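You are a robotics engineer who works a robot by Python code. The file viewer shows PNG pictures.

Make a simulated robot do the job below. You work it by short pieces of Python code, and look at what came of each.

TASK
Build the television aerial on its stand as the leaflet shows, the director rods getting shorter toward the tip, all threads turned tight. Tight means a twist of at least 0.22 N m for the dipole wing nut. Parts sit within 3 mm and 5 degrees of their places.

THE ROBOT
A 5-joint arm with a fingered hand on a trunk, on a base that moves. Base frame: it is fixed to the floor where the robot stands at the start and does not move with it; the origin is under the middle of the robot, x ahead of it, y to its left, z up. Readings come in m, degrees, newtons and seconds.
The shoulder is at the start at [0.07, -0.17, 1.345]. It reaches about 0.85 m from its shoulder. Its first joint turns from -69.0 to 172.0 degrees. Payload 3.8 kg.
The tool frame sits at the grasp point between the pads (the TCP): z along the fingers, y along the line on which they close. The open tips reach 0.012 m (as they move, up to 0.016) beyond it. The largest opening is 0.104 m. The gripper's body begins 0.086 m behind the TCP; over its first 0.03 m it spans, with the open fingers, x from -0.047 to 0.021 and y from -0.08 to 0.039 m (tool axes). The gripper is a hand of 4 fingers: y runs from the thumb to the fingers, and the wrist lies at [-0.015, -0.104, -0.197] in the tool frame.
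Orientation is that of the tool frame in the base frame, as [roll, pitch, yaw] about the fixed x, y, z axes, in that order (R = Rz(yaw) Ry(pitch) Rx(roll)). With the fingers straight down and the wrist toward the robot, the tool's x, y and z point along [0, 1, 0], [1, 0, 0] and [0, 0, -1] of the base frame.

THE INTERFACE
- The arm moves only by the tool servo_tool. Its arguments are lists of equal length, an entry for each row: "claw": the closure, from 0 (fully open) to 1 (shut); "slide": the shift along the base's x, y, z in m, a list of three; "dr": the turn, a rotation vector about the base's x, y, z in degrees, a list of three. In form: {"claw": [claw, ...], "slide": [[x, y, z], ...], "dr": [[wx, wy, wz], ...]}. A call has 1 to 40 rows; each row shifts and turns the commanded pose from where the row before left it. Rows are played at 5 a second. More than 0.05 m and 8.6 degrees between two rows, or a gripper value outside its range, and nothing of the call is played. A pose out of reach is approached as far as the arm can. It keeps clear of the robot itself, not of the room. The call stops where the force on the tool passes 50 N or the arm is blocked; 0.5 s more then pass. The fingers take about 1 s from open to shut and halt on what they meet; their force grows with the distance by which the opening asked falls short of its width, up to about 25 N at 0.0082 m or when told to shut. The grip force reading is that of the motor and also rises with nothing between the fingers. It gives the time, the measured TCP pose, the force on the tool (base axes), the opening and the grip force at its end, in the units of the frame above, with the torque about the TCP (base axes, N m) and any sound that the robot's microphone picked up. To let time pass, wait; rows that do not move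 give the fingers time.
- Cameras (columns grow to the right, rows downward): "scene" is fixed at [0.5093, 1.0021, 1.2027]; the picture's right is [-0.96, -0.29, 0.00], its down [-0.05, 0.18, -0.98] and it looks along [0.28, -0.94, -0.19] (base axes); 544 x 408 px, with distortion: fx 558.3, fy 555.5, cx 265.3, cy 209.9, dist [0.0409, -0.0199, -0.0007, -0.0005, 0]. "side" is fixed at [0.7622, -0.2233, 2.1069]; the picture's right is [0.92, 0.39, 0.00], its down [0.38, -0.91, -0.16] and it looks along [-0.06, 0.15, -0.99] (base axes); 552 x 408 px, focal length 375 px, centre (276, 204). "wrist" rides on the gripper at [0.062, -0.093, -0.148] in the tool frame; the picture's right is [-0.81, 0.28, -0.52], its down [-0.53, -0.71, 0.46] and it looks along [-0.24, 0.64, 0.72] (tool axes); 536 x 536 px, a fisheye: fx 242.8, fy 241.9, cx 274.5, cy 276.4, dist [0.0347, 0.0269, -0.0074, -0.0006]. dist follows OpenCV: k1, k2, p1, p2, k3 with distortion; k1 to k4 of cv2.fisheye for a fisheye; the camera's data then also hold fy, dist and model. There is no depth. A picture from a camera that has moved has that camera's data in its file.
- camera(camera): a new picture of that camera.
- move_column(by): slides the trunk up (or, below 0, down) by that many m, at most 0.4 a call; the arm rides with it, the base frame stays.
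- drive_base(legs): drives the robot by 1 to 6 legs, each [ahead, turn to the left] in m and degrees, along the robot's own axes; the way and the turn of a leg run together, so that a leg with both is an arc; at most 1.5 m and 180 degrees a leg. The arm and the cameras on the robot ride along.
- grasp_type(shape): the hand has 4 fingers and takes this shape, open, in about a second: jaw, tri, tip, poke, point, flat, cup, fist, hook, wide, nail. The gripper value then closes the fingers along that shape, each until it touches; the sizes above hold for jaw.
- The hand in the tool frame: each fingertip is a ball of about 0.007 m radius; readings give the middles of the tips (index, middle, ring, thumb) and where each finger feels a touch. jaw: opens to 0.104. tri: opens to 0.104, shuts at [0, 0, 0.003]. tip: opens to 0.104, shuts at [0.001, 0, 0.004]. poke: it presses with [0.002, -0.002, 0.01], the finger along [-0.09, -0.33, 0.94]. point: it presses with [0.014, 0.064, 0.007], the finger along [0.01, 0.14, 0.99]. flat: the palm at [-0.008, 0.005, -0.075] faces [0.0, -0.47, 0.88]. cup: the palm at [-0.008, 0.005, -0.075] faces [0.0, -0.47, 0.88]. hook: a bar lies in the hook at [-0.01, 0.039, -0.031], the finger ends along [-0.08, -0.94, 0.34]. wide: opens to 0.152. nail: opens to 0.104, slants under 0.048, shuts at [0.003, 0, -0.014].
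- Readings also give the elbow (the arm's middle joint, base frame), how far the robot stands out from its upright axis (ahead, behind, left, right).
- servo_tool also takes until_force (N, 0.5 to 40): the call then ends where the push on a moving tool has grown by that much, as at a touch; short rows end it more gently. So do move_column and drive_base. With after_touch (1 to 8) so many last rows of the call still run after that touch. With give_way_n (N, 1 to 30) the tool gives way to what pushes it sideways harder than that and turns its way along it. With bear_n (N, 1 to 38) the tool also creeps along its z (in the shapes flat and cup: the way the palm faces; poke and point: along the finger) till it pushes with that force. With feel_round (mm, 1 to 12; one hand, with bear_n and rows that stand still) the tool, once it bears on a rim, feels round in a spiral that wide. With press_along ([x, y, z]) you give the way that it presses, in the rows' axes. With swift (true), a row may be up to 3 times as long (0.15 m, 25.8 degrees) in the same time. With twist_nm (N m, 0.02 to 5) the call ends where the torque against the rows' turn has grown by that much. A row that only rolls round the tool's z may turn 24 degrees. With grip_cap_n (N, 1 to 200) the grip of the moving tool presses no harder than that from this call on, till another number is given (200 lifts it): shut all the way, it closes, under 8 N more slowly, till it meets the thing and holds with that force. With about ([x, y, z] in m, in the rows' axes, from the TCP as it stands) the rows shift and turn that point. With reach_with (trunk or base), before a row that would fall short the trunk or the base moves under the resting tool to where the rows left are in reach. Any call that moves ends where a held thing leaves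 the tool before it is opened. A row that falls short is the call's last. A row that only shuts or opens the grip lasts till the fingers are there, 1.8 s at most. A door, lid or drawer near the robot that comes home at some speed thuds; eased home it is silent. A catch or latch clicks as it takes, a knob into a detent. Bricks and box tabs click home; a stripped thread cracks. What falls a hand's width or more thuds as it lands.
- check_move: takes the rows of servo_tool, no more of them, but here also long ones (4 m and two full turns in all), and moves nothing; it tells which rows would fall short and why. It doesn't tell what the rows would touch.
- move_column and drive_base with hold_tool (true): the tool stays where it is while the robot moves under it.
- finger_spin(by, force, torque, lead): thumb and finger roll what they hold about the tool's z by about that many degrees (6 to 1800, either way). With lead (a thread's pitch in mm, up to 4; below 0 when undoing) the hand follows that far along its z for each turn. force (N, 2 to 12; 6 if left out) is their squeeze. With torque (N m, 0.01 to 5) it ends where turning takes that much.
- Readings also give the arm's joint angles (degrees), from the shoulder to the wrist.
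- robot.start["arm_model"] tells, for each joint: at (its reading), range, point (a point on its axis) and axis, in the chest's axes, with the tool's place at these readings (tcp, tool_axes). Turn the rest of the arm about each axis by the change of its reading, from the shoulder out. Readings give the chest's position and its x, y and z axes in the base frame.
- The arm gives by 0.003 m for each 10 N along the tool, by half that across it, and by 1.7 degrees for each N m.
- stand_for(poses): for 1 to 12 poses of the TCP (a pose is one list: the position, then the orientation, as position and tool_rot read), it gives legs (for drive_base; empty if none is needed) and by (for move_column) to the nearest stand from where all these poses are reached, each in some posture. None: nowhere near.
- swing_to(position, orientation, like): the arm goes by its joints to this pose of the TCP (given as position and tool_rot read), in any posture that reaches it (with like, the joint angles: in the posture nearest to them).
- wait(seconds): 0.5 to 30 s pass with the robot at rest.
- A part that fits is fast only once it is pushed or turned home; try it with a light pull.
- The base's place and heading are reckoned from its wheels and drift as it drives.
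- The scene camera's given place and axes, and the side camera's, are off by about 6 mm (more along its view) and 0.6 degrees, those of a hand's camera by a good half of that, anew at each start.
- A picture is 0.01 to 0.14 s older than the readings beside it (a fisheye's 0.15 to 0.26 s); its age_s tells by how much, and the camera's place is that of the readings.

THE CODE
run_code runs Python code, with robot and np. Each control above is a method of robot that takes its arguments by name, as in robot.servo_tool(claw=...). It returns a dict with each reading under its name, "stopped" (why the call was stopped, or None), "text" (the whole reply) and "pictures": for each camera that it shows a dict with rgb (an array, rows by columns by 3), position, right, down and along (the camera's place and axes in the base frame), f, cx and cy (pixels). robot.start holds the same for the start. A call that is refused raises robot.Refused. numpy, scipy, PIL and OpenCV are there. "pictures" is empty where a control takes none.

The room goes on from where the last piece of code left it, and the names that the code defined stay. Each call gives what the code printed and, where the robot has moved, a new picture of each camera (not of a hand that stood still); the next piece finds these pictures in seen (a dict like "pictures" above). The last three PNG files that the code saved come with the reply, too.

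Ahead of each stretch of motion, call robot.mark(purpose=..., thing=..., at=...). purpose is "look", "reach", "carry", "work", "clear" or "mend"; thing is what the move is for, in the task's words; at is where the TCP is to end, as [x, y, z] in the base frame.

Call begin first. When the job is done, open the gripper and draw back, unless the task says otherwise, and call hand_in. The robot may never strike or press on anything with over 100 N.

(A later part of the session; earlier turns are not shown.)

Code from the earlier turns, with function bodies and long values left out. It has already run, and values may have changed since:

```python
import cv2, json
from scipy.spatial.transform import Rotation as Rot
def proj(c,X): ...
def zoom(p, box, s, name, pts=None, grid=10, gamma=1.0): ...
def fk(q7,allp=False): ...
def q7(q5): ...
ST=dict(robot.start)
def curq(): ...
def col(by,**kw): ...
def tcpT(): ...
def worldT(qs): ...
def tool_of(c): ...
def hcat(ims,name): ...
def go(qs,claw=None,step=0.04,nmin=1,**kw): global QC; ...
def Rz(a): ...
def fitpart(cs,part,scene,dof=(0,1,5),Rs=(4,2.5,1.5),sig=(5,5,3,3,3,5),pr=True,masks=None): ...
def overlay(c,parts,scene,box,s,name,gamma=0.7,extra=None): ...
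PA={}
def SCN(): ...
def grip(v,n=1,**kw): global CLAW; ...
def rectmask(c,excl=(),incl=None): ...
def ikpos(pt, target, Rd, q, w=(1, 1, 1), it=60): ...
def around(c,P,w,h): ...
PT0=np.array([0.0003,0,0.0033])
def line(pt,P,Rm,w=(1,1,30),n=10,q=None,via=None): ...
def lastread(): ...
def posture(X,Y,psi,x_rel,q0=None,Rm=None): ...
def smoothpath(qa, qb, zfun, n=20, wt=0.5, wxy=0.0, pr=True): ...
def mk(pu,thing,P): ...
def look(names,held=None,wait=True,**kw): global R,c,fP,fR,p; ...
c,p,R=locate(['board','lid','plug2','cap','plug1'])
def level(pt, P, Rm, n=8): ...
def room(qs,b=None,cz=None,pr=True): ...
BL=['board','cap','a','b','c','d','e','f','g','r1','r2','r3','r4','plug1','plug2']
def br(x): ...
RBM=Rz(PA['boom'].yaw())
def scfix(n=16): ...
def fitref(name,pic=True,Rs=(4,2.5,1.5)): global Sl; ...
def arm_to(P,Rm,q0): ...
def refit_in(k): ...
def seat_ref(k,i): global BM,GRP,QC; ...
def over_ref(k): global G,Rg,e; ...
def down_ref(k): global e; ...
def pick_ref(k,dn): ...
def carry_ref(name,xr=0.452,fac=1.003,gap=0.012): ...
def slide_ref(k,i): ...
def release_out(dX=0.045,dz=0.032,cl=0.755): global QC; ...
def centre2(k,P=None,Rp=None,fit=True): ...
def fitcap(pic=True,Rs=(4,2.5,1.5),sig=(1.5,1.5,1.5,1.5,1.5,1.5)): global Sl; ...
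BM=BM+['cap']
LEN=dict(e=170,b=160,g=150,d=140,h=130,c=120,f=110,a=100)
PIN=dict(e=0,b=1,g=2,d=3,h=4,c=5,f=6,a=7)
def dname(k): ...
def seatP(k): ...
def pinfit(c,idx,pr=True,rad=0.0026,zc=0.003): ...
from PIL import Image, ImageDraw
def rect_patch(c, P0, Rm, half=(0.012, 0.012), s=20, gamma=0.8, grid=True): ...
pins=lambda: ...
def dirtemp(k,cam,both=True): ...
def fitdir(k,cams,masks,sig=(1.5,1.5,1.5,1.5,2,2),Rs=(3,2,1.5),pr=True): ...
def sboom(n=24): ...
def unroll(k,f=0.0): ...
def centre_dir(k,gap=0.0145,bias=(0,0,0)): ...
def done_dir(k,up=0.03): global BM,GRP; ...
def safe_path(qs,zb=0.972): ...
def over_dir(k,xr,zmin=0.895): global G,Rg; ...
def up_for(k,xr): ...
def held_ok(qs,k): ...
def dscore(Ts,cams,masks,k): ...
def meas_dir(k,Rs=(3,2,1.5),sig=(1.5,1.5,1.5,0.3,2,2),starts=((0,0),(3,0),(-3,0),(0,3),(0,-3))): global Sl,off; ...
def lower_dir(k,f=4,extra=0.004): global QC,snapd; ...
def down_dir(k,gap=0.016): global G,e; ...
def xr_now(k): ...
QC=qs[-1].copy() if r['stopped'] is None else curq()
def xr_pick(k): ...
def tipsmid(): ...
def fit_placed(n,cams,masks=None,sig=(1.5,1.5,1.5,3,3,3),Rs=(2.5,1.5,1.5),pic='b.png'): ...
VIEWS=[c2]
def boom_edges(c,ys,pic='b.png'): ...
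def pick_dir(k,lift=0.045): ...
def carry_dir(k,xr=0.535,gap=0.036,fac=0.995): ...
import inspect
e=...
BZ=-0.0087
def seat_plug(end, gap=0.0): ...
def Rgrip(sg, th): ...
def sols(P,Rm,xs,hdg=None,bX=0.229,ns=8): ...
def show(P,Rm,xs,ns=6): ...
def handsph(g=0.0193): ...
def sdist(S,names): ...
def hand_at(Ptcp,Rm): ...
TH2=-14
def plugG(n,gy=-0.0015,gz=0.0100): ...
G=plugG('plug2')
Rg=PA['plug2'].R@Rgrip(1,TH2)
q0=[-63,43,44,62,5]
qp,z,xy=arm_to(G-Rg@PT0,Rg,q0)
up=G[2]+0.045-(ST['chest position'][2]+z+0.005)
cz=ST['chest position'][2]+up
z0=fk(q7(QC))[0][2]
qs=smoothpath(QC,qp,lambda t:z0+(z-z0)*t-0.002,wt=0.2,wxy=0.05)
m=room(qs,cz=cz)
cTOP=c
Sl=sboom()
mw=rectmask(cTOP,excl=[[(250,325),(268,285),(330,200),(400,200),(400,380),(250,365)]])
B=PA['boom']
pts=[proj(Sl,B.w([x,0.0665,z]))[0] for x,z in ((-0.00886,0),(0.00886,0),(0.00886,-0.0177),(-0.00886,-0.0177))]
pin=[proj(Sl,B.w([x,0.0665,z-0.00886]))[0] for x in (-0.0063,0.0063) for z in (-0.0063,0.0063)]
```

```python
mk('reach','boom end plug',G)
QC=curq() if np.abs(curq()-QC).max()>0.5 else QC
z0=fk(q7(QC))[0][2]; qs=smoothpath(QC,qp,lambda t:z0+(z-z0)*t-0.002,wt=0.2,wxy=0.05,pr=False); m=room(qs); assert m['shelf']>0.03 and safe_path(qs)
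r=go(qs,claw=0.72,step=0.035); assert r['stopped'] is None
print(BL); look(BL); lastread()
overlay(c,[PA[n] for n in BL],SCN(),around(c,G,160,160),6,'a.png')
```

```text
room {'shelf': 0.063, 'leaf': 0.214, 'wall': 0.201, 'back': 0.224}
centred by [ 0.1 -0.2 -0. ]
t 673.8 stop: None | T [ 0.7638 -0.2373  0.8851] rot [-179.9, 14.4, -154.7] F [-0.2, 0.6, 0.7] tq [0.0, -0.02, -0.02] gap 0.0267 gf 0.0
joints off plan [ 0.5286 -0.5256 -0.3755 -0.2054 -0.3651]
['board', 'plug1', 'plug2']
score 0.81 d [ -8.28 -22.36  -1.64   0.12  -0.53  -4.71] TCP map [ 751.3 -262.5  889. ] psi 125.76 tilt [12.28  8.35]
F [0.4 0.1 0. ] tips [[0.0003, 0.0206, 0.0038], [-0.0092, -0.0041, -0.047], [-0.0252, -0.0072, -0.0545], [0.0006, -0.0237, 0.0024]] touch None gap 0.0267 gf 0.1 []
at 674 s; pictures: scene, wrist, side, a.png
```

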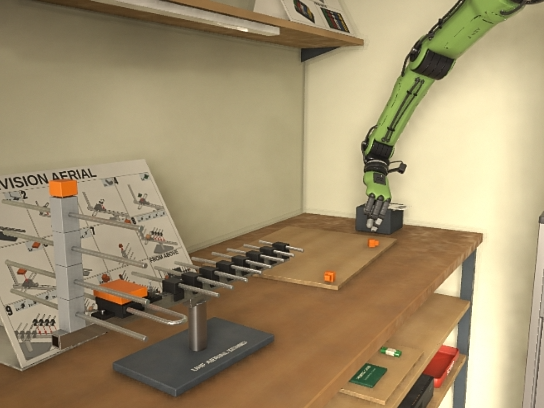

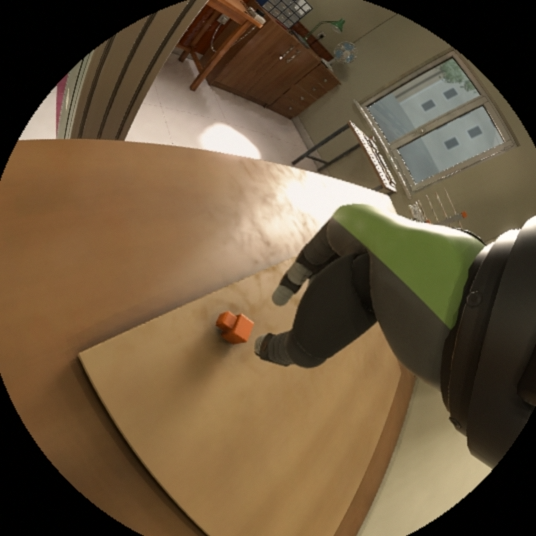

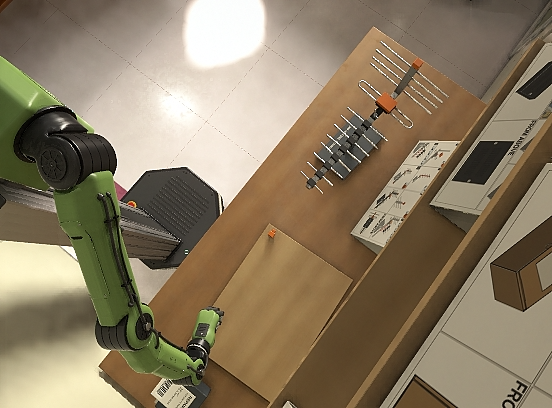

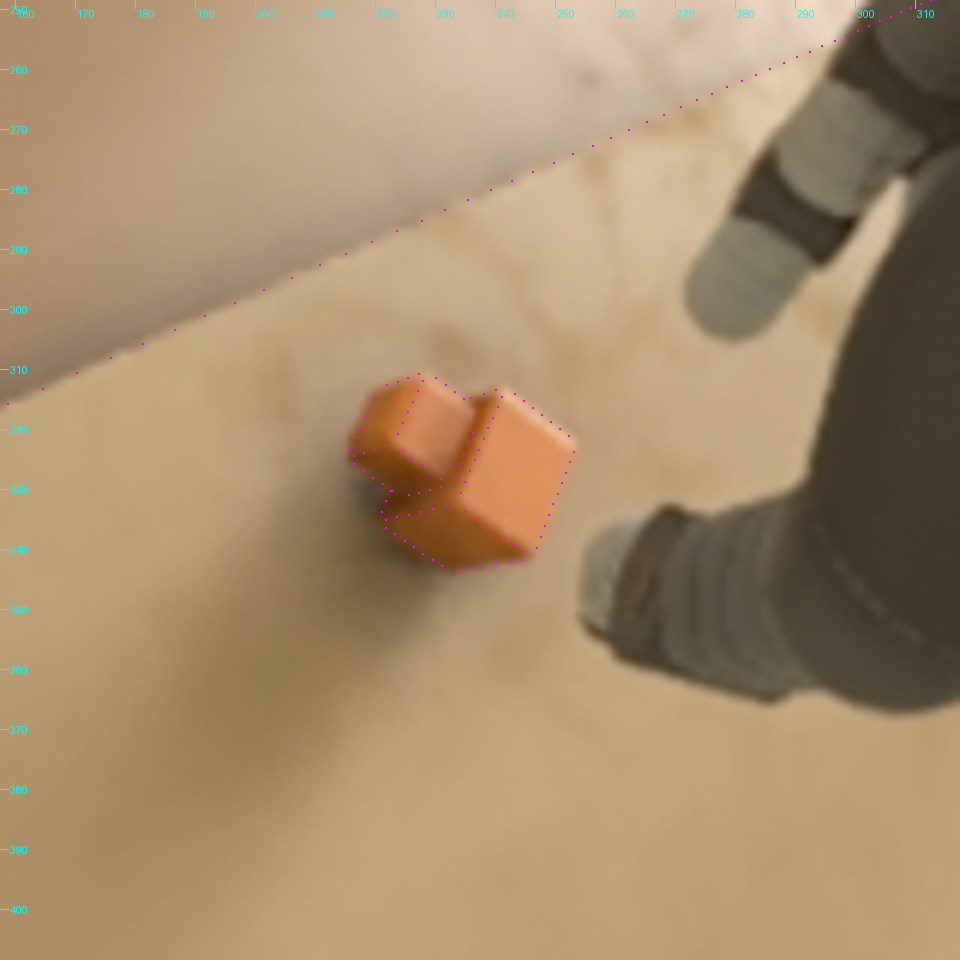

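```python
k='plug2'; fitpart([c],PA[k],SCN(),sig=(3,3,1,1,1,4),Rs=(3,2,1.5))
def plug_err(k,th):
    global G,Rg,e
    G=plugG(k); Rg=PA[k].R@Rgrip(1,th); e=PA[k].R.T@(p+R@PT0-G)
    print('err in plug axes',np.round(e*1000,1),'rot',np.round(Rot.from_matrix(PA[k].R.T@R@Rg.T@PA[k].R).as_rotvec(degrees=True),1),'tipsmid',np.round(tipsmid()*1000,1))
plug_err(k,TH2)
overlay(c,[PA[k]],SCN(),around(c,PA[k].w([0,0.004,0.01]),64,64),14,'a.png')
```

```text
fit [-0.06 -0.04 -0.45] plug2 t=[ 752.6 -265.1  835.8] rpy=[  0.     0.   125.55] n 138 / 141 med 0.32 in 0.72
err in plug axes [ 2.9  0.5 40. ] rot [-0.9  0.4  0.2] tipsmid [ 0.4 -1.5  3.1]
at 674 s; pictures: a.png
```

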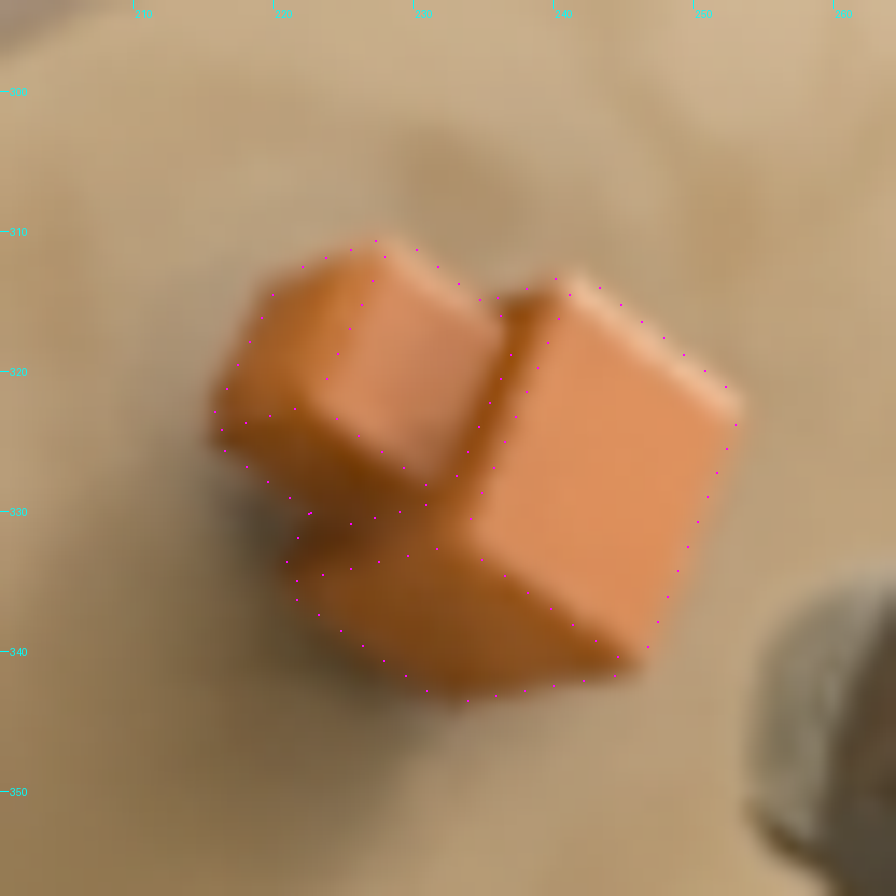

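```python
qs,z=level(PT0,G,Rg,n=3); print(np.round(qs[-1],1),z-G[2]); assert qs[:,0].min()>-65.5 and z-G[2]>0.025
go(qs,nmin=2); col(-(z-G[2]-0.016))
look(BL); plug_err(k,TH2); cP2=c
overlay(c,[PA[k]],SCN(),around(c,PA[k].w([0,0.004,0.01]),80,80),12,'a.png')
```

```text
[-64.8  44.6  44.5  62.8   7.2] 0.045490916107197354
t 675.0 stop: None | T [ 0.7674 -0.2404  0.8913] rot [179.9, 13.5, -154.7] F [-0.5, 0.6, 0.0] tq [0.01, 0.01, 0.04] gap 0.0267 gf 0.2
joints off plan [ 0.2378 -0.4039 -0.0995 -0.5327 -0.7024]
t 676.1 stop: None | T [ 0.766  -0.2394  0.8626] rot [-179.9, 13.6, -154.6] F [-0.2, -0.3, 1.4] tq [-0.01, -0.05, 0.03] gap 0.0267 gf 0.0
score 0.74 d [ -9.77 -25.03   0.54   0.05  -0.    -4.41] TCP map [ 753.8 -267.3  868. ] psi 125.73 tilt [11.18  7.92]
err in plug axes [-2.5  1.3 18.9] rot [0.2 0.1 0.2] tipsmid [ 0.4 -1.5  3.1]
at 677 s; pictures: scene, wrist, side, a.png
```

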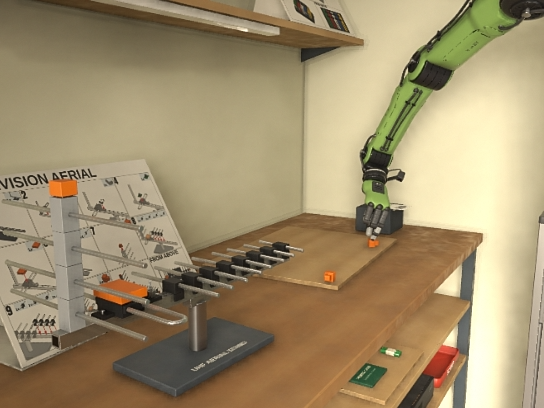

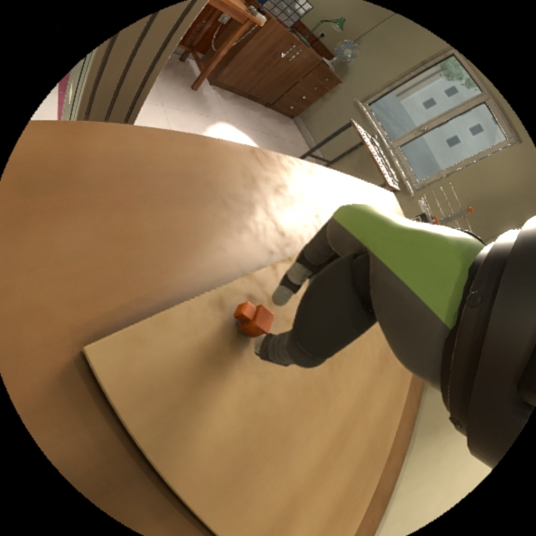

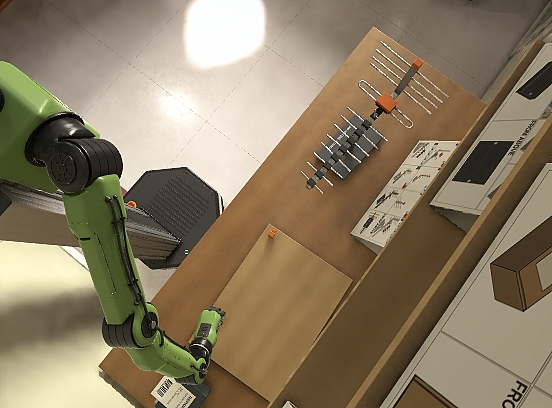

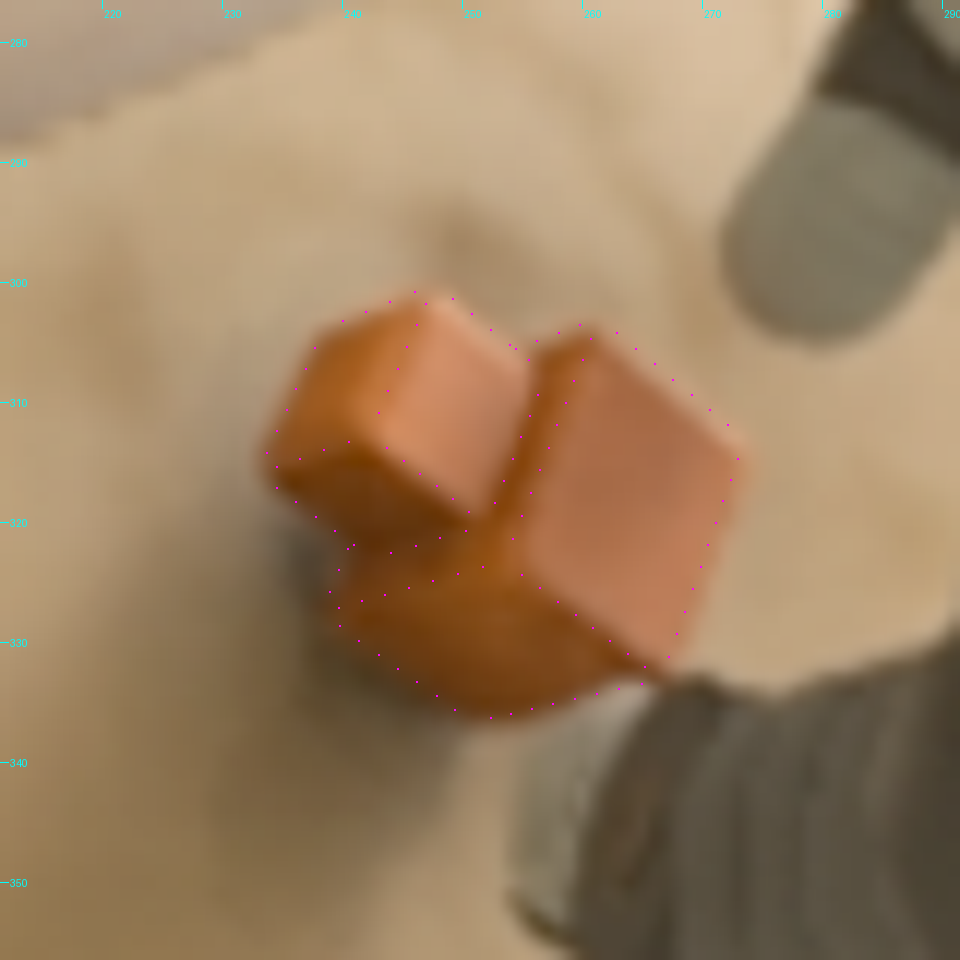

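```python
Gb=G-PA[k].R@np.array([0.0,0,0])
qs=line(PT0,G+[0,0,e[2]-0.003],Rg,w=(1,1,1),n=3); go(qs,nmin=2)
look(BL,sig=(6,6,1,.2,.2,.5)); plug_err(k,TH2); print('z offset',(p[2]-tcpT()[2])*1000)
tp=np.array(ST['fingertips'])
overlay(c,[PA[k]],SCN(),around(c,PA[k].w([0,0.0,0.015]),90,90),10,'a.png',extra=proj(c,p+tp[[0,3]]@R.T))
```

```text
gives max [0.1 0.1 0.1] last [ 0.1 -0.1  0.1] q [-64.  44.  45.  62.   7.]
t 677.2 stop: None | T [ 0.7653 -0.2365  0.8591] rot [179.7, 13.8, -155.6] F [0.8, -0.2, -0.6] tq [-0.02, -0.03, 0.01] gap 0.0267 gf 0.2
joints off plan [ 0.7391 -0.584  -0.563  -0.3179 -0.2954]
score 0.73 d [ -8.7  -24.19   1.57   0.17  -0.01  -4.44] TCP map [ 753.4 -264.   865.6] psi 125.14 tilt [11.18  8.22]
err in plug axes [ 0.5 -0.3 16.5] rot [ 0.1 -0.3 -0.4] tipsmid [ 0.4 -1.5  3.1]
z offset 6.550192869342886
at 678 s; pictures: scene, wrist, side, a.png
```

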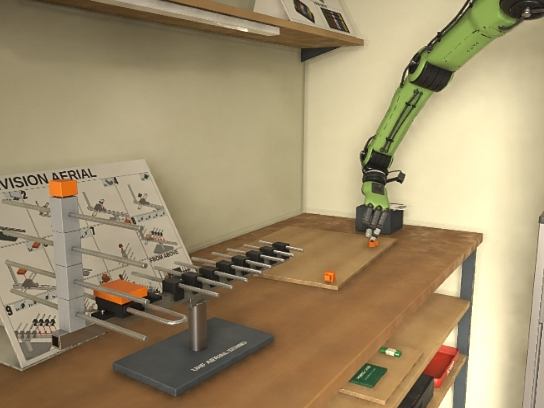

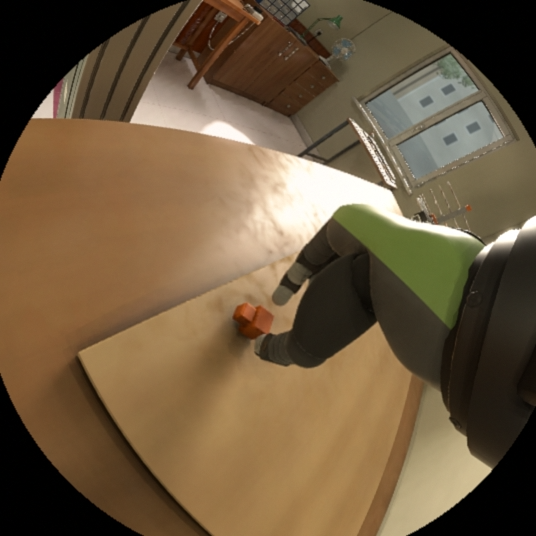

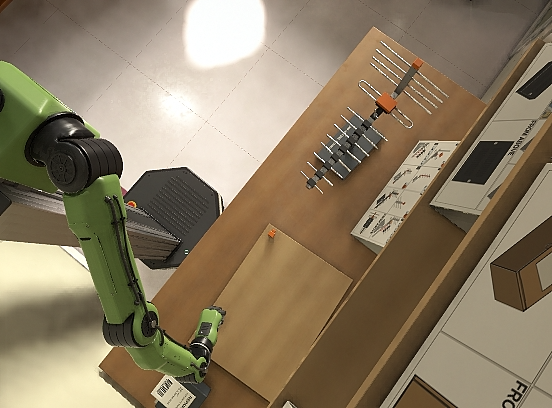

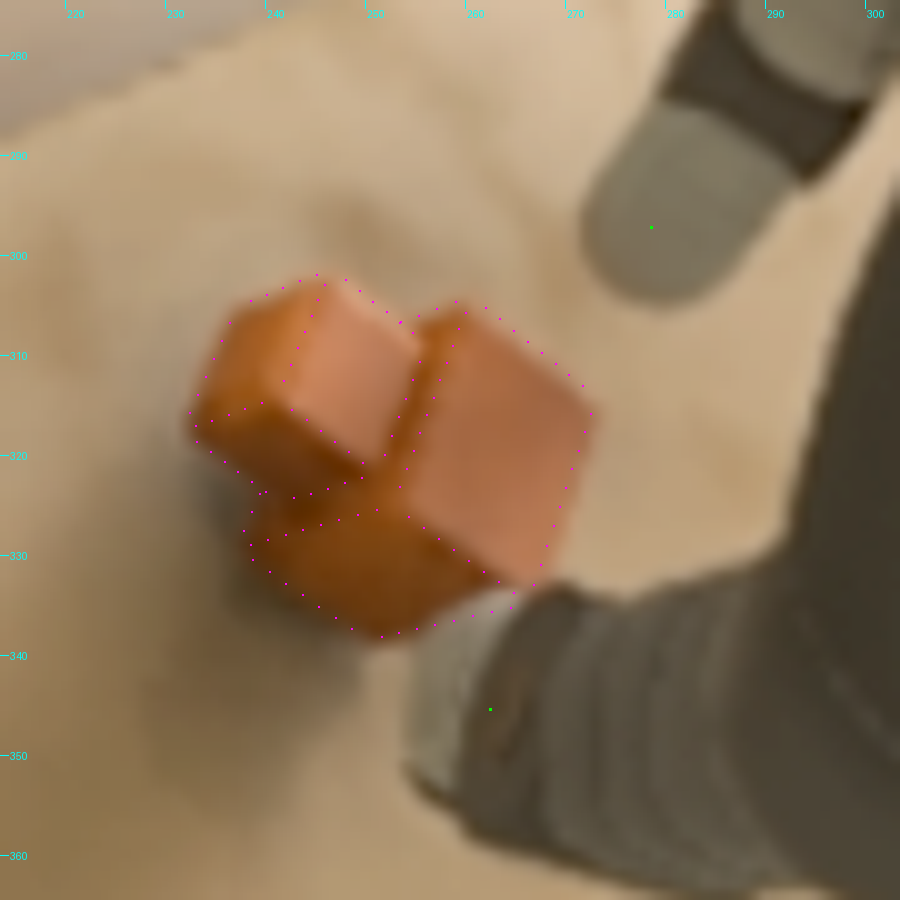

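```python
r=col(-0.0157,until_force=3); print(r['stopped'])
grip(0.92,2,grip_cap_n=10); lastread()
look(['board'],sig=(6,6,1,.2,.2,.5)); print('z offset',(p[2]-tcpT()[2])*1000)
fitpart([c],PA[k],SCN(),sig=(3,3,1,1,1,4),Rs=(3,2,1.5)); plug_err(k,TH2); cG=c
overlay(c,[PA[k]],SCN(),around(c,PA[k].w([0,0.0,0.012]),90,90),10,'a.png',extra=proj(c,p+np.array(ST['fingertips'])[[0,3]]@R.T))
```

```text
t 679.3 stop: None | T [ 0.7664 -0.2364  0.8422] rot [179.7, 13.9, -155.6] F [0.1, 0.3, -0.1] tq [0.01, 0.0, -0.01] gap 0.0267 gf 0.1
None
t 680.8 stop: None | T [ 0.7664 -0.2365  0.8421] rot [179.7, 13.9, -155.6] F [-0.3, -0.2, 0.4] tq [-0.02, -0.01, 0.01] gap 0.015 gf 10.2
tips [[0.0004, 0.0138, 0.004], [-0.0082, -0.0036, -0.054], [-0.0245, -0.0068, -0.0616], [-0.0004, -0.0159, 0.0032]] touch [[-0.0002, 0.0098, 0.0033], None, None, [-0.0003, -0.01, 0.0035]]
F [ 0.1 -0.   0.2] tips [[0.0004, 0.0138, 0.004], [-0.0082, -0.0036, -0.054], [-0.0245, -0.0068, -0.0616], [-0.0004, -0.0159, 0.0032]] touch [[-0.0002, 0.0098, 0.0033], None, None, [-0.0003, -0.01, 0.0035]] gap 0.015 gf 10.2 []
score 0.92 d [ -9.2  -24.41   1.54   0.16   0.02  -4.56] TCP map [ 753.4 -264.   850. ] psi 125.06 tilt [11.23  8.18]
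z offset 7.914973326704322
fit [-1.43  1.98  3.9 ] plug2 t=[ 751.1 -263.1  835.8] rpy=[  0.     0.   129.45] n 134 / 147 med 0.52 in 0.49
err in plug axes [-2.1 -0.2  0.9] rot [ 0.  -0.3 -4.4] tipsmid [ 0.  -1.1  3.6]
at 681 s; pictures: scene, wrist, side, a.png
```

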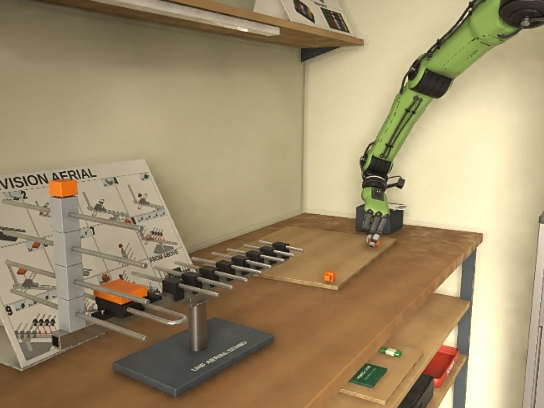

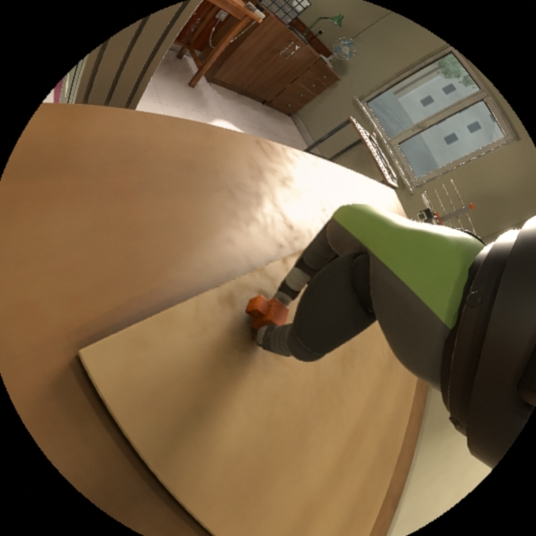

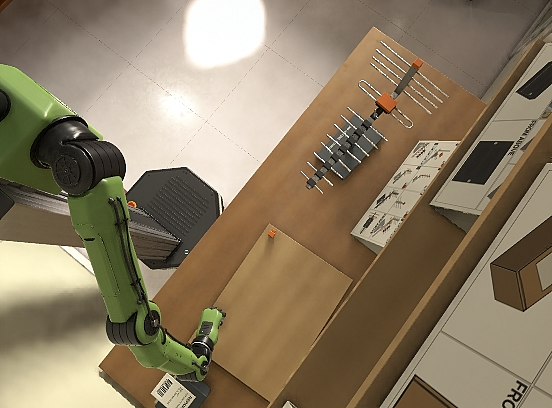

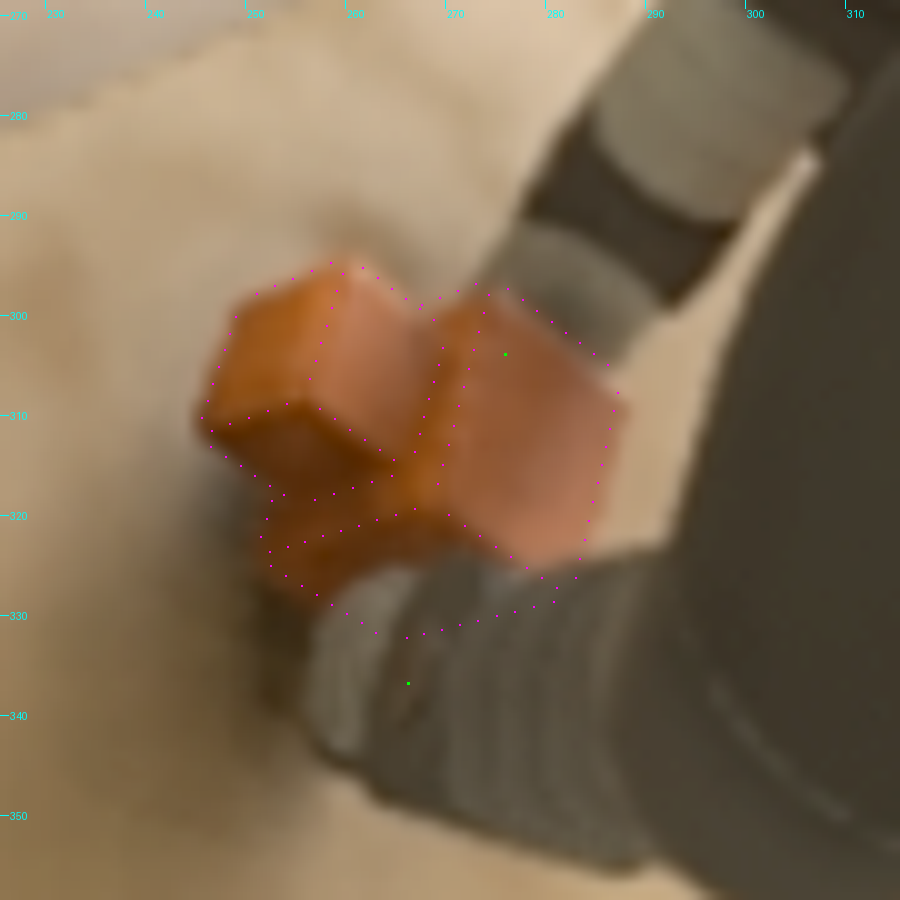

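```python
Pt,Rt=seat_plug('tip'); CB=np.array([0,0,0.00965])   # body centre in plug frame
# nominal in-hand pose from the last free view
PA[k].t=np.array([0.7526,-0.2651,0.8358]); PA[k].R=Rz(125.55)
Rh=Rgrip(1,TH2).T; th_=np.array([0.0003,-0.0002,0.0035])-Rh@np.array([0,-0.0018,0.0103]); PA[k].inhand=(th_,Rh)
def tool_for(k,Pc,Rp):
    h=PA[k].inhand; Rm=Rp@h[1].T; return Pc-Rm@(h[0]+h[1]@CB),Rm
T4,Rm=tool_for(k,seat_plug('tip',0.004)[0],Rt)
q4,z4,d4,xy4=posture(T4[0],T4[1],0,0.30,q0=[-7,36,89,-98,90],Rm=Rm); czs=T4[2]-0.0058-z4
print(np.round(q4,1),'chest',czs,'now',ST['chest position'][2],'drive',d4,xy4)
mk('carry','boom end plug',Pt); assert czs<1.48
col(czs-ST['chest position'][2]); BL.remove(k)
look(['board'],held=k,sig=(6,6,1,.2,.2,.5)); lastread()
MWP=[[(254,340),(257,329),(264,324),(270,323),(277,325),(293,322),(296,300),(345,290),(345,370),(254,360)]]
overlay(c,[PA[k]],SCN(),around(c,PA[k].w([0,0.0,0.012]),70,70),13,'a.png',extra=proj(c,p+np.array(ST['fingertips'])[[0,3]]@R.T))
```

```text
[ -7.3  36.2  88.7 -96.7  89.6] chest 1.4691929806217474 now 1.4034 drive 0.09325148646899625 [ 0.3    -0.4929]
t 682.7 stop: None | T [ 0.7667 -0.2359  0.909 ] rot [179.7, 13.7, -155.5] F [0.0, 0.6, 0.0] tq [0.06, 0.0, 0.02] gap 0.0151 gf 10.4
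score 0.93 d [ -7.44 -23.65  -0.91   0.06  -0.25  -4.65] TCP map [ 753.7 -264.5  914.3] psi 125.17 tilt [11.2   8.25]
F [-0.  -0.2  0.2] tips [[0.0004, 0.0138, 0.004], [-0.0087, -0.0028, -0.0583], [-0.0245, -0.0044, -0.066], [-0.0004, -0.0159, 0.0032]] touch [[0.0004, 0.01, 0.0038], None, None, [0.0003, -0.0094, 0.0032]] gap 0.0151 gf 10.2 []
at 683 s; pictures: scene, wrist, side, a.png
```

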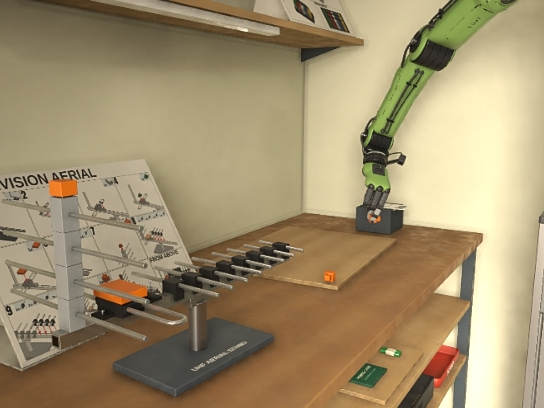

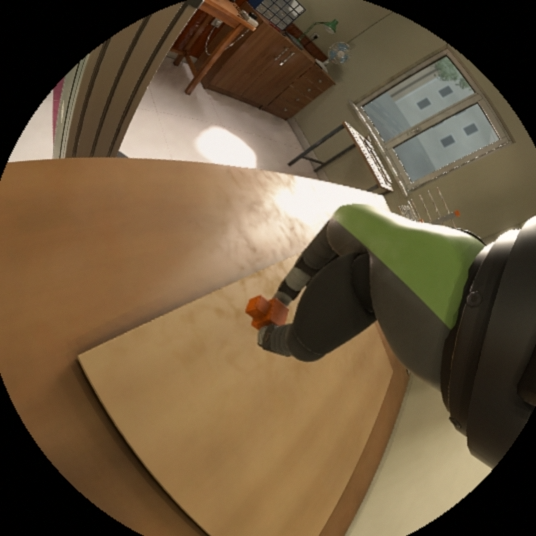

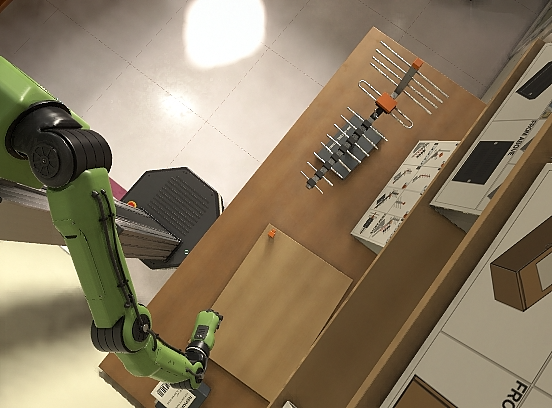

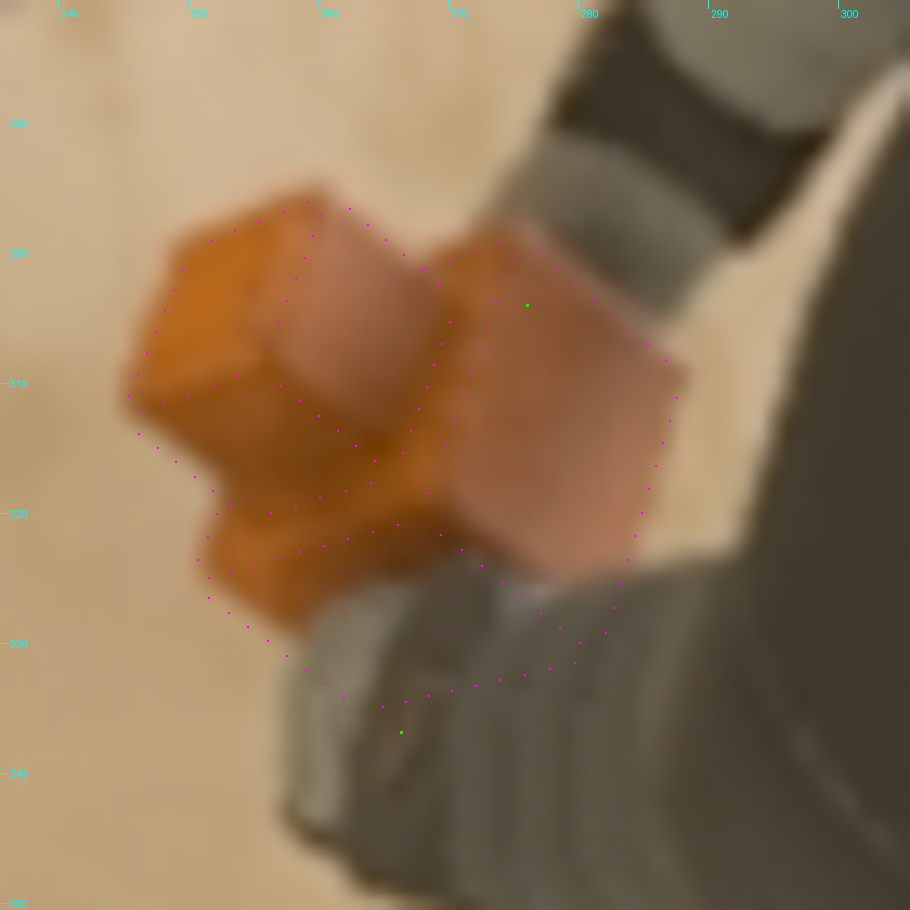

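```python
from scipy.ndimage import gaussian_filter
PD=np.array([19.5,14.2,12.0,10.2])  # body width, body length, stem width, stem length (mm)
def pfaces(D):
    W,L,s,Ls=D*1e-3; out=[]
    for (hx,y0,y1) in ((W/2,-L/2,L/2),(s/2,L/2,L/2+Ls)):
        F=[]
        for sg in (-1,1):
            F.append((np.array([sg,0,0.]),np.array([[sg*hx,y0,-hx],[sg*hx,y1,-hx],[sg*hx,y1,hx],[sg*hx,y0,hx]])))
            F.append((np.array([0,0,sg*1.]),np.array([[-hx,y0,sg*hx],[-hx,y1,sg*hx],[hx,y1,sg*hx],[hx,y0,sg*hx]])))
            y=y1 if sg>0 else y0
            F.append((np.array([0,sg*1.,0]),np.array([[-hx,y,-hx],[hx,y,-hx],[hx,y,hx],[-hx,y,hx]])))
        out.append(F)
    return out
SS=8
def prender(cm,box,Pc_,Rp_,D,blur=0.8):
    H,W=box[3]-box[1],box[2]-box[0]; lab=np.zeros((H*SS,W*SS),np.uint8); cl=Rp_.T@(cm['position']-Pc_); Fs=pfaces(D)
    for b in ((0,1) if cl[1]>D[1]*5e-4 else (1,0)):
        for i,(n,V) in enumerate(Fs[b]):
            if n@(cl-V[0])<=0: continue
            uv=(proj(cm,Pc_+V@Rp_.T)-np.array(box[:2])+0.5)*SS-0.5
            cv2.fillConvexPoly(lab,np.round(uv*16).astype(np.int32),1+b*6+i,shift=4)
    return lab
def pcover(lab,ids,blur=0.8):
    H,W=lab.shape; return [gaussian_filter((lab==i).reshape(H//SS,SS,W//SS,SS).mean((1,3)),blur,mode='nearest') for i in ids]
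def presid(cm,box,msk,Pc_,Rp_,D,ids,blur=0.8,full=False):
    lab=prender(cm,box,Pc_,Rp_,D); C=pcover(lab,ids,blur); H,W=C[0].shape; vv,uu=np.mgrid[:H,:W]; uu=(uu-W/2)/20; vv=(vv-H/2)/20
    bg=1-sum(C); A=[bg,bg*uu,bg*vv,bg*uu*uu,bg*vv*vv,bg*uu*vv]; reg=[0]*6
    for c_ in C: A+=[c_,c_*uu,c_*vv]; reg+=[0.01,0.3,0.3]
    A=np.stack([a[msk] for a in A],1); I=(cm['rgbf'] if 'rgbf' in cm else cm['rgb']).astype(float)[box[1]:box[3],box[0]:box[2]]
    Lg=np.log(I+10); Y=np.stack([(Lg[...,0]-Lg[...,1])*250,(Lg[...,1]-Lg[...,2])*60,I.mean(2)*0.6],-1); Y=np.stack([(I[...,0]-1.25*I[...,1])*1.5,(I[...,1]-I[...,2])*0.7,I.mean(2)*0.6],-1); Ym=Y[msk]; mu=Ym.mean(0)
    x=np.linalg.solve(A.T@A+np.diag(np.array(reg)**2+1e-6),A.T@(Ym-mu)); r=(A@x+mu-Ym)
    return (r,Y,A@x+mu) if full else r.ravel()
def pview(cm,Pc_,Rp_,excl=(),grow=4):
    u,v=proj(cm,Pc_+Rp_@[0,0.004,0])[0]; box=(int(u)-32,int(v)-32,int(u)+32,int(v)+32); lab=prender(cm,box,Pc_,Rp_,PD)
    ids=[i for i in np.unique(lab) if i>0]; cov=(lab>0).reshape(64,SS,64,SS).mean((1,3))>0
    m=cv2.dilate(cov.astype(np.uint8),cv2.getStructuringElement(cv2.MORPH_ELLIPSE,(2*grow+1,)*2))>0
    return dict(c=cm,box=box,m=m&rectmask(cm,excl=excl)[box[1]:box[3],box[0]:box[2]],ids=ids)
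def gn(f,x0,h,it=8,sig=None,pr=False):
    x=np.array(x0,float); lam=1e-3
    def F(x):
        r=f(x); r=r/np.sqrt(1+np.abs(r)/6)/8
        return np.r_[r,(x-x0)/sig] if sig is not None else r
    r=F(x)
    for i in range(it):
        J=np.stack([(F(x+np.eye(len(x))[j]*h[j])-F(x-np.eye(len(x))[j]*h[j]))/(2*h[j]) for j in range(len(x))],1)
        for t in range(6):
            Hh=J.T@J; dx=-np.linalg.solve(Hh+lam*np.diag(np.diag(Hh)),J.T@r); r2=F(x+dx)
            if r2@r2<r@r: x=x+dx; r=r2; lam/=3; break
            lam*=6
        else: break
        if np.abs(dx/h).max()<0.05: break
    return x,np.sqrt(np.diag(np.linalg.inv(J.T@J))),r@r
cA=c; tA=(p.copy(),R.copy())
THM=[(253,345),(255,328),(261,323),(269,321),(277,323),(293,321),(296,300),(345,290),(345,370),(254,360)]
IDM=[(269,296),(276,285),(300,285),(300,310),(290,308),(286,306),(277,298),(273,298)]
Pc0=np.array([0.7526,-0.2651,0.8358])+CB; Rp0=Rz(125.55)
V1=pview(cP2,Pc0,Rp0,excl=[[(250,350),(256,335),(264,331),(270,331),(300,328),(300,360)],[(268,280),(268,306),(292,308),(300,280)]])
V2=pview(cA,PA[k].w(CB),PA[k].R,excl=[THM,IDM]); Pc1,Rp1=PA[k].w(CB),PA[k].R.copy()
def f(x):
    D=x[:4]
    a=presid(cP2,V1['box'],V1['m'],Pc0+np.array([x[4],x[5],x[6]])*1e-3,Rz(x[7])@Rp0,D,V1['ids'])
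    b=presid(cA,V2['box'],V2['m'],Pc1+R@x[8:11]*1e-3,Rp1@Rot.from_rotvec(x[11:14],degrees=True).as_matrix(),D,V2['ids'])
    return np.r_[a,b]
x0=np.r_[PD,np.zeros(10)]; x,sd,cost=gn(f,x0,np.r_[[0.3]*4,[0.25]*3,1,[0.25]*3,[1]*3],sig=np.r_[[1]*4,2,2,1,3,2,0.4,2,4,4,4])
print(np.round(x,2),'\n',np.round(sd,2),cost)
```

```text
[18.8  15.45 11.56 10.45  0.78 -0.01 -0.06 -0.38  0.4  -0.03 -1.38  1.51
  2.08  2.41] 
 [0.08 0.1  0.07 0.08 0.08 0.43 0.47 0.32 0.15 0.23 0.34 0.42 0.54 0.39] 668.9353456075175
at 683 s; pictures: none, as the robot has not moved
```

```python
def pdraw(V,Pc_,Rp_,D,s=12,gamma=0.8):
    cm,box=V['c'],V['box']; im=zoom(cm,box,s,None,gamma=gamma,grid=10); d=ImageDraw.Draw(im); lab=prender(cm,box,Pc_,Rp_,D).astype(int)
    ed=(np.abs(np.diff(lab,axis=0))[:,:-1]+np.abs(np.diff(lab,axis=1))[:-1])>0; vv,uu=np.nonzero(ed)
    for u,v in list(zip(uu,vv))[::5]: d.point(((u+1)*s/SS,(v+1)*s/SS),fill=(0,255,255))
    return im
hcat([pdraw(V1,Pc0+x[4:7]*1e-3,Rz(x[7])@Rp0,x[:4]),pdraw(V2,Pc1+R@x[8:11]*1e-3,Rp1@Rot.from_rotvec(x[11:14],degrees=True).as_matrix(),x[:4])],'a.png')
Sl=sboom(); zoom(Sl,(316,264,344,290),30,'b.png',gamma=0.8)
```

```text
at 683 s; pictures: a.png, b.png
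```

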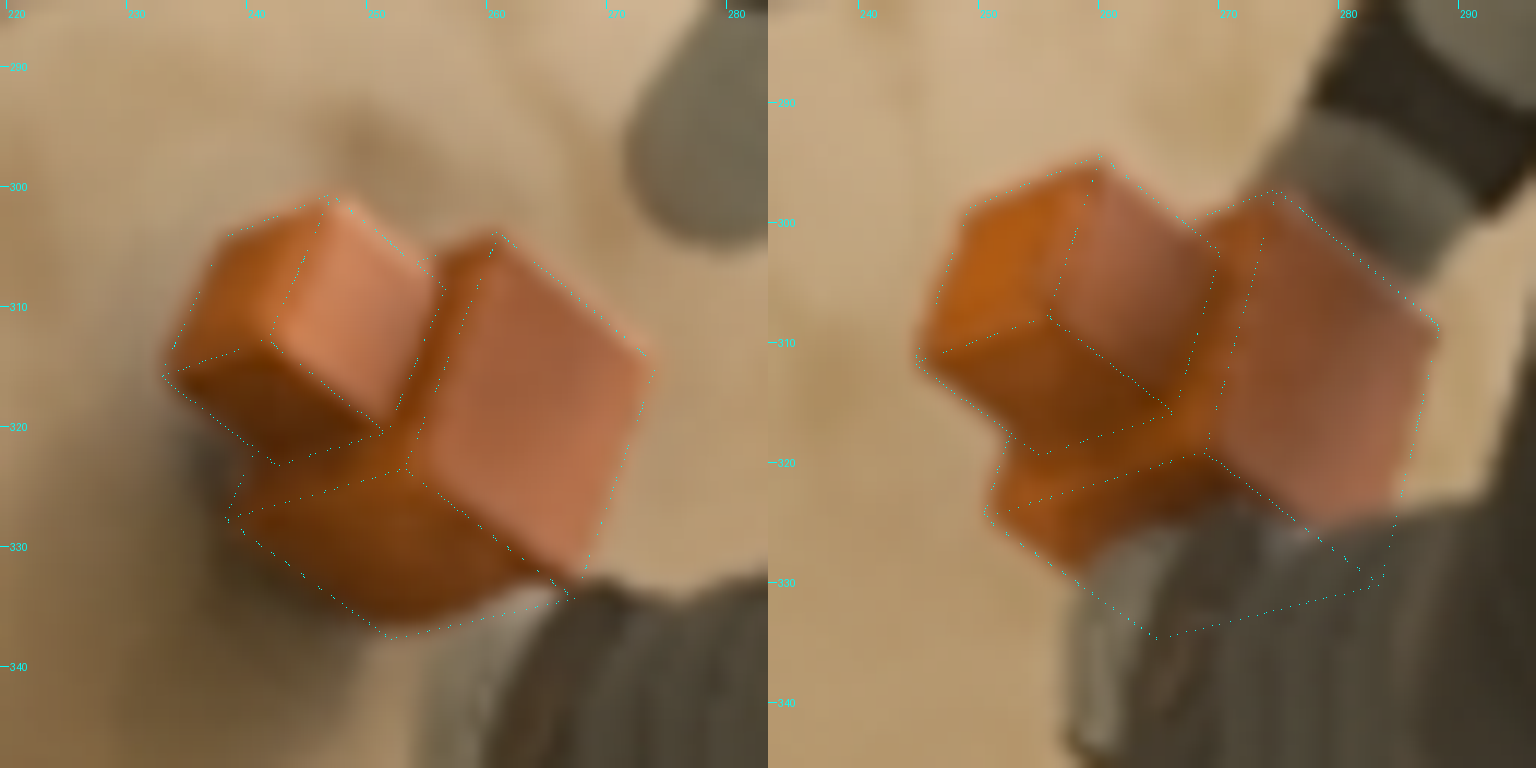

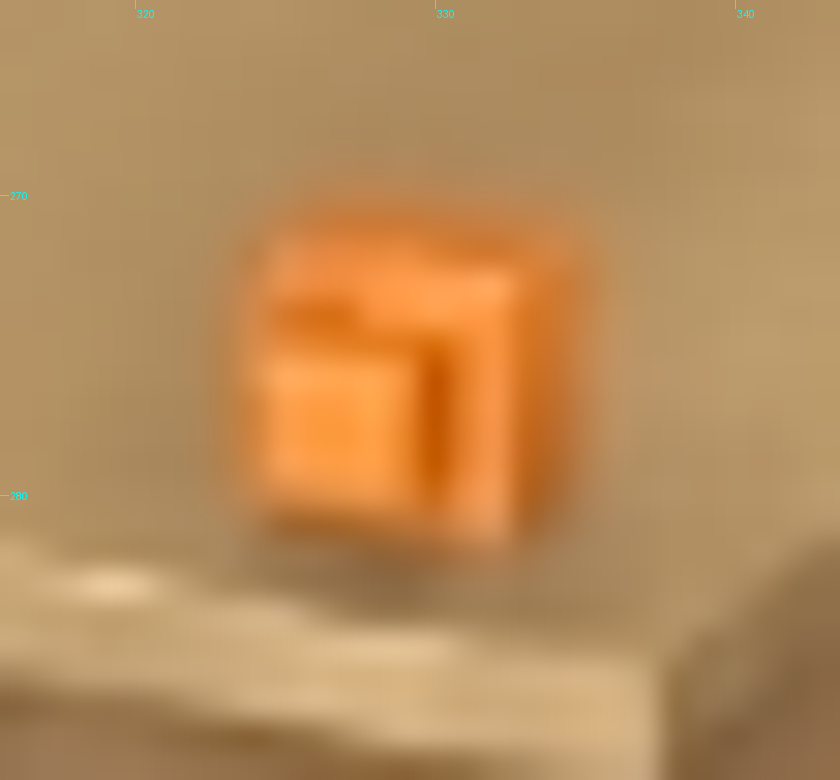

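```python
PD=np.array([19.0,15.2,11.65,10.4])
def pfit(V,Pc_,Rp_,Rt_,sig=(2,0.4,2,4,4,4),pr=True):
    f=lambda x:presid(V['c'],V['box'],V['m'],Pc_+Rt_@x[:3]*1e-3,Rp_@Rot.from_rotvec(x[3:],degrees=True).as_matrix(),PD,V['ids'])
    x,sd,cost=gn(f,np.zeros(6),np.r_[[0.25]*3,[1.]*3],sig=np.array(sig,float))
    if pr: print('pfit',np.round(x,2),'sd',np.round(sd,2),'cost %.0f'%cost)
    return Pc_+Rt_@x[:3]*1e-3,Rp_@Rot.from_rotvec(x[3:],degrees=True).as_matrix()
pfit(V1,Pc0,Rp0,np.eye(3),sig=(2,2,0.3,4,4,4))
Pc2,Rp2=pfit(V2,Pc1,Rp1,R)
VG=pview(cG,*[(lambda pr_:(pr_[0]+pr_[1]@(PA[k].inhand[0]+PA[k].inhand[1]@CB),pr_[1]@PA[k].inhand[1]))(tool_of(cG))][0],excl=[THM,IDM])
pg,Rg_=tool_of(cG); pfit(VG,pg+Rg_@(PA[k].inhand[0]+PA[k].inhand[1]@CB),Rg_@PA[k].inhand[1],Rg_)
print('centre in tool',np.round(R.T@(Pc2-p)*1000,2))
```

```text
pfit [ 0.75 -0.31  0.1   0.41  1.02 -0.59] sd [0.06 0.23 0.24 0.52 0.56 0.41] cost 414
pfit [ 0.37  0.15 -1.11  0.8   1.49  1.93] sd [0.09 0.16 0.24 0.41 0.56 0.38] cost 259
pfit [ 0.49 -0.27 -1.35  1.57  2.56  1.05] sd [0.12 0.22 0.3  0.48 0.61 0.4 ] cost 295
centre in tool [ 2.57 -0.05  2.59]
at 683 s; pictures: none, as the robot has not moved
```

```python
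def setplug(k,Pc_,Rp_):
    PA[k].R=Rp_.copy(); PA[k].t=Pc_-Rp_@CB; PA[k].inhand=(R.T@(PA[k].t-p),R.T@Rp_)
for n in ('plug1','plug2'): PA[n].boxes=[np.array(b)*1e-3 for b in ([-9.6,9.6,-7.5,7.5,0.05,19.25],[-5.85,5.85,7.5,17.9,3.8,15.5])]
setplug(k,Pc2,Rp2)
def seat_plug(end,gap=0.0):
    B=PA['boom']
    if end=='tip': return B.w([0,-0.4041-0.0075-gap,BZ]),RBM.copy()
    return B.w([0,0.0665+0.0075+gap,BZ]),RBM@Rz(180)
def ptc(k): h=PA[k].inhand; return h[0]+h[1]@CB
T4,Rm=tool_for(k,seat_plug('tip',0.005)[0],Rt)
q4,z4,d4,xy4=posture(T4[0],T4[1],0,0.30,q0=[-7,36,89,-98,90],Rm=Rm)
zoff=p[2]-ST['chest position'][2]-fk(q7(QC))[0][2]; print('zoff',zoff); czs=T4[2]-zoff-z4; print(np.round(q4,1),czs,ST['chest position'][2],d4)
for xr in (0.295,0.305,0.31):
    q_,z_,d_,xy_=posture(T4[0],T4[1],0,xr,q0=q4,Rm=Rm); print(xr,np.round(q_,1),round(T4[2]-zoff-z_,4),round(d_,4))
p4,R4=fk(q7(q4)); c4=p4+R4@ptc(k); ax=R4@PA[k].inhand[1][:,1]
for g in (-0.005,0.005,0.010,0.020):
    q_,e_=ikpos(ptc(k),c4-ax*g,R4,q4,(1,1,1)); print(g,np.round(q_,1),np.round(PA[k].inhand[1].T@e_,2))
```

```text
zoff 0.002836727062968669
[  -6.8   37.3   92.  -102.3   90.3] 1.4487734561906394 1.4669 0.09290138871674394
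0.295 [  -7.7   37.2   91.9 -101.5   90.8] 1.4538 0.0979
0.305 [  -6.    37.4   92.2 -103.2   89.8] 1.4435 0.0879
0.31 [  -5.1   37.5   92.4 -104.    89.2] 1.438 0.0829
-0.005 [  -5.9   37.    91.2 -102.1   89.8] [ 0.1   0.31 -0.02]
0.005 [  -7.8   37.5   92.8 -102.5   90.9] [-0.09 -0.31  0.03]
0.01 [  -8.8   37.7   93.6 -102.6   91.4] [-0.18 -0.62  0.06]
0.02 [ -10.7   38.1   95.2 -102.8   92.5] [-0.33 -1.22  0.12]
at 683 s; pictures: none, as the robot has not moved
```

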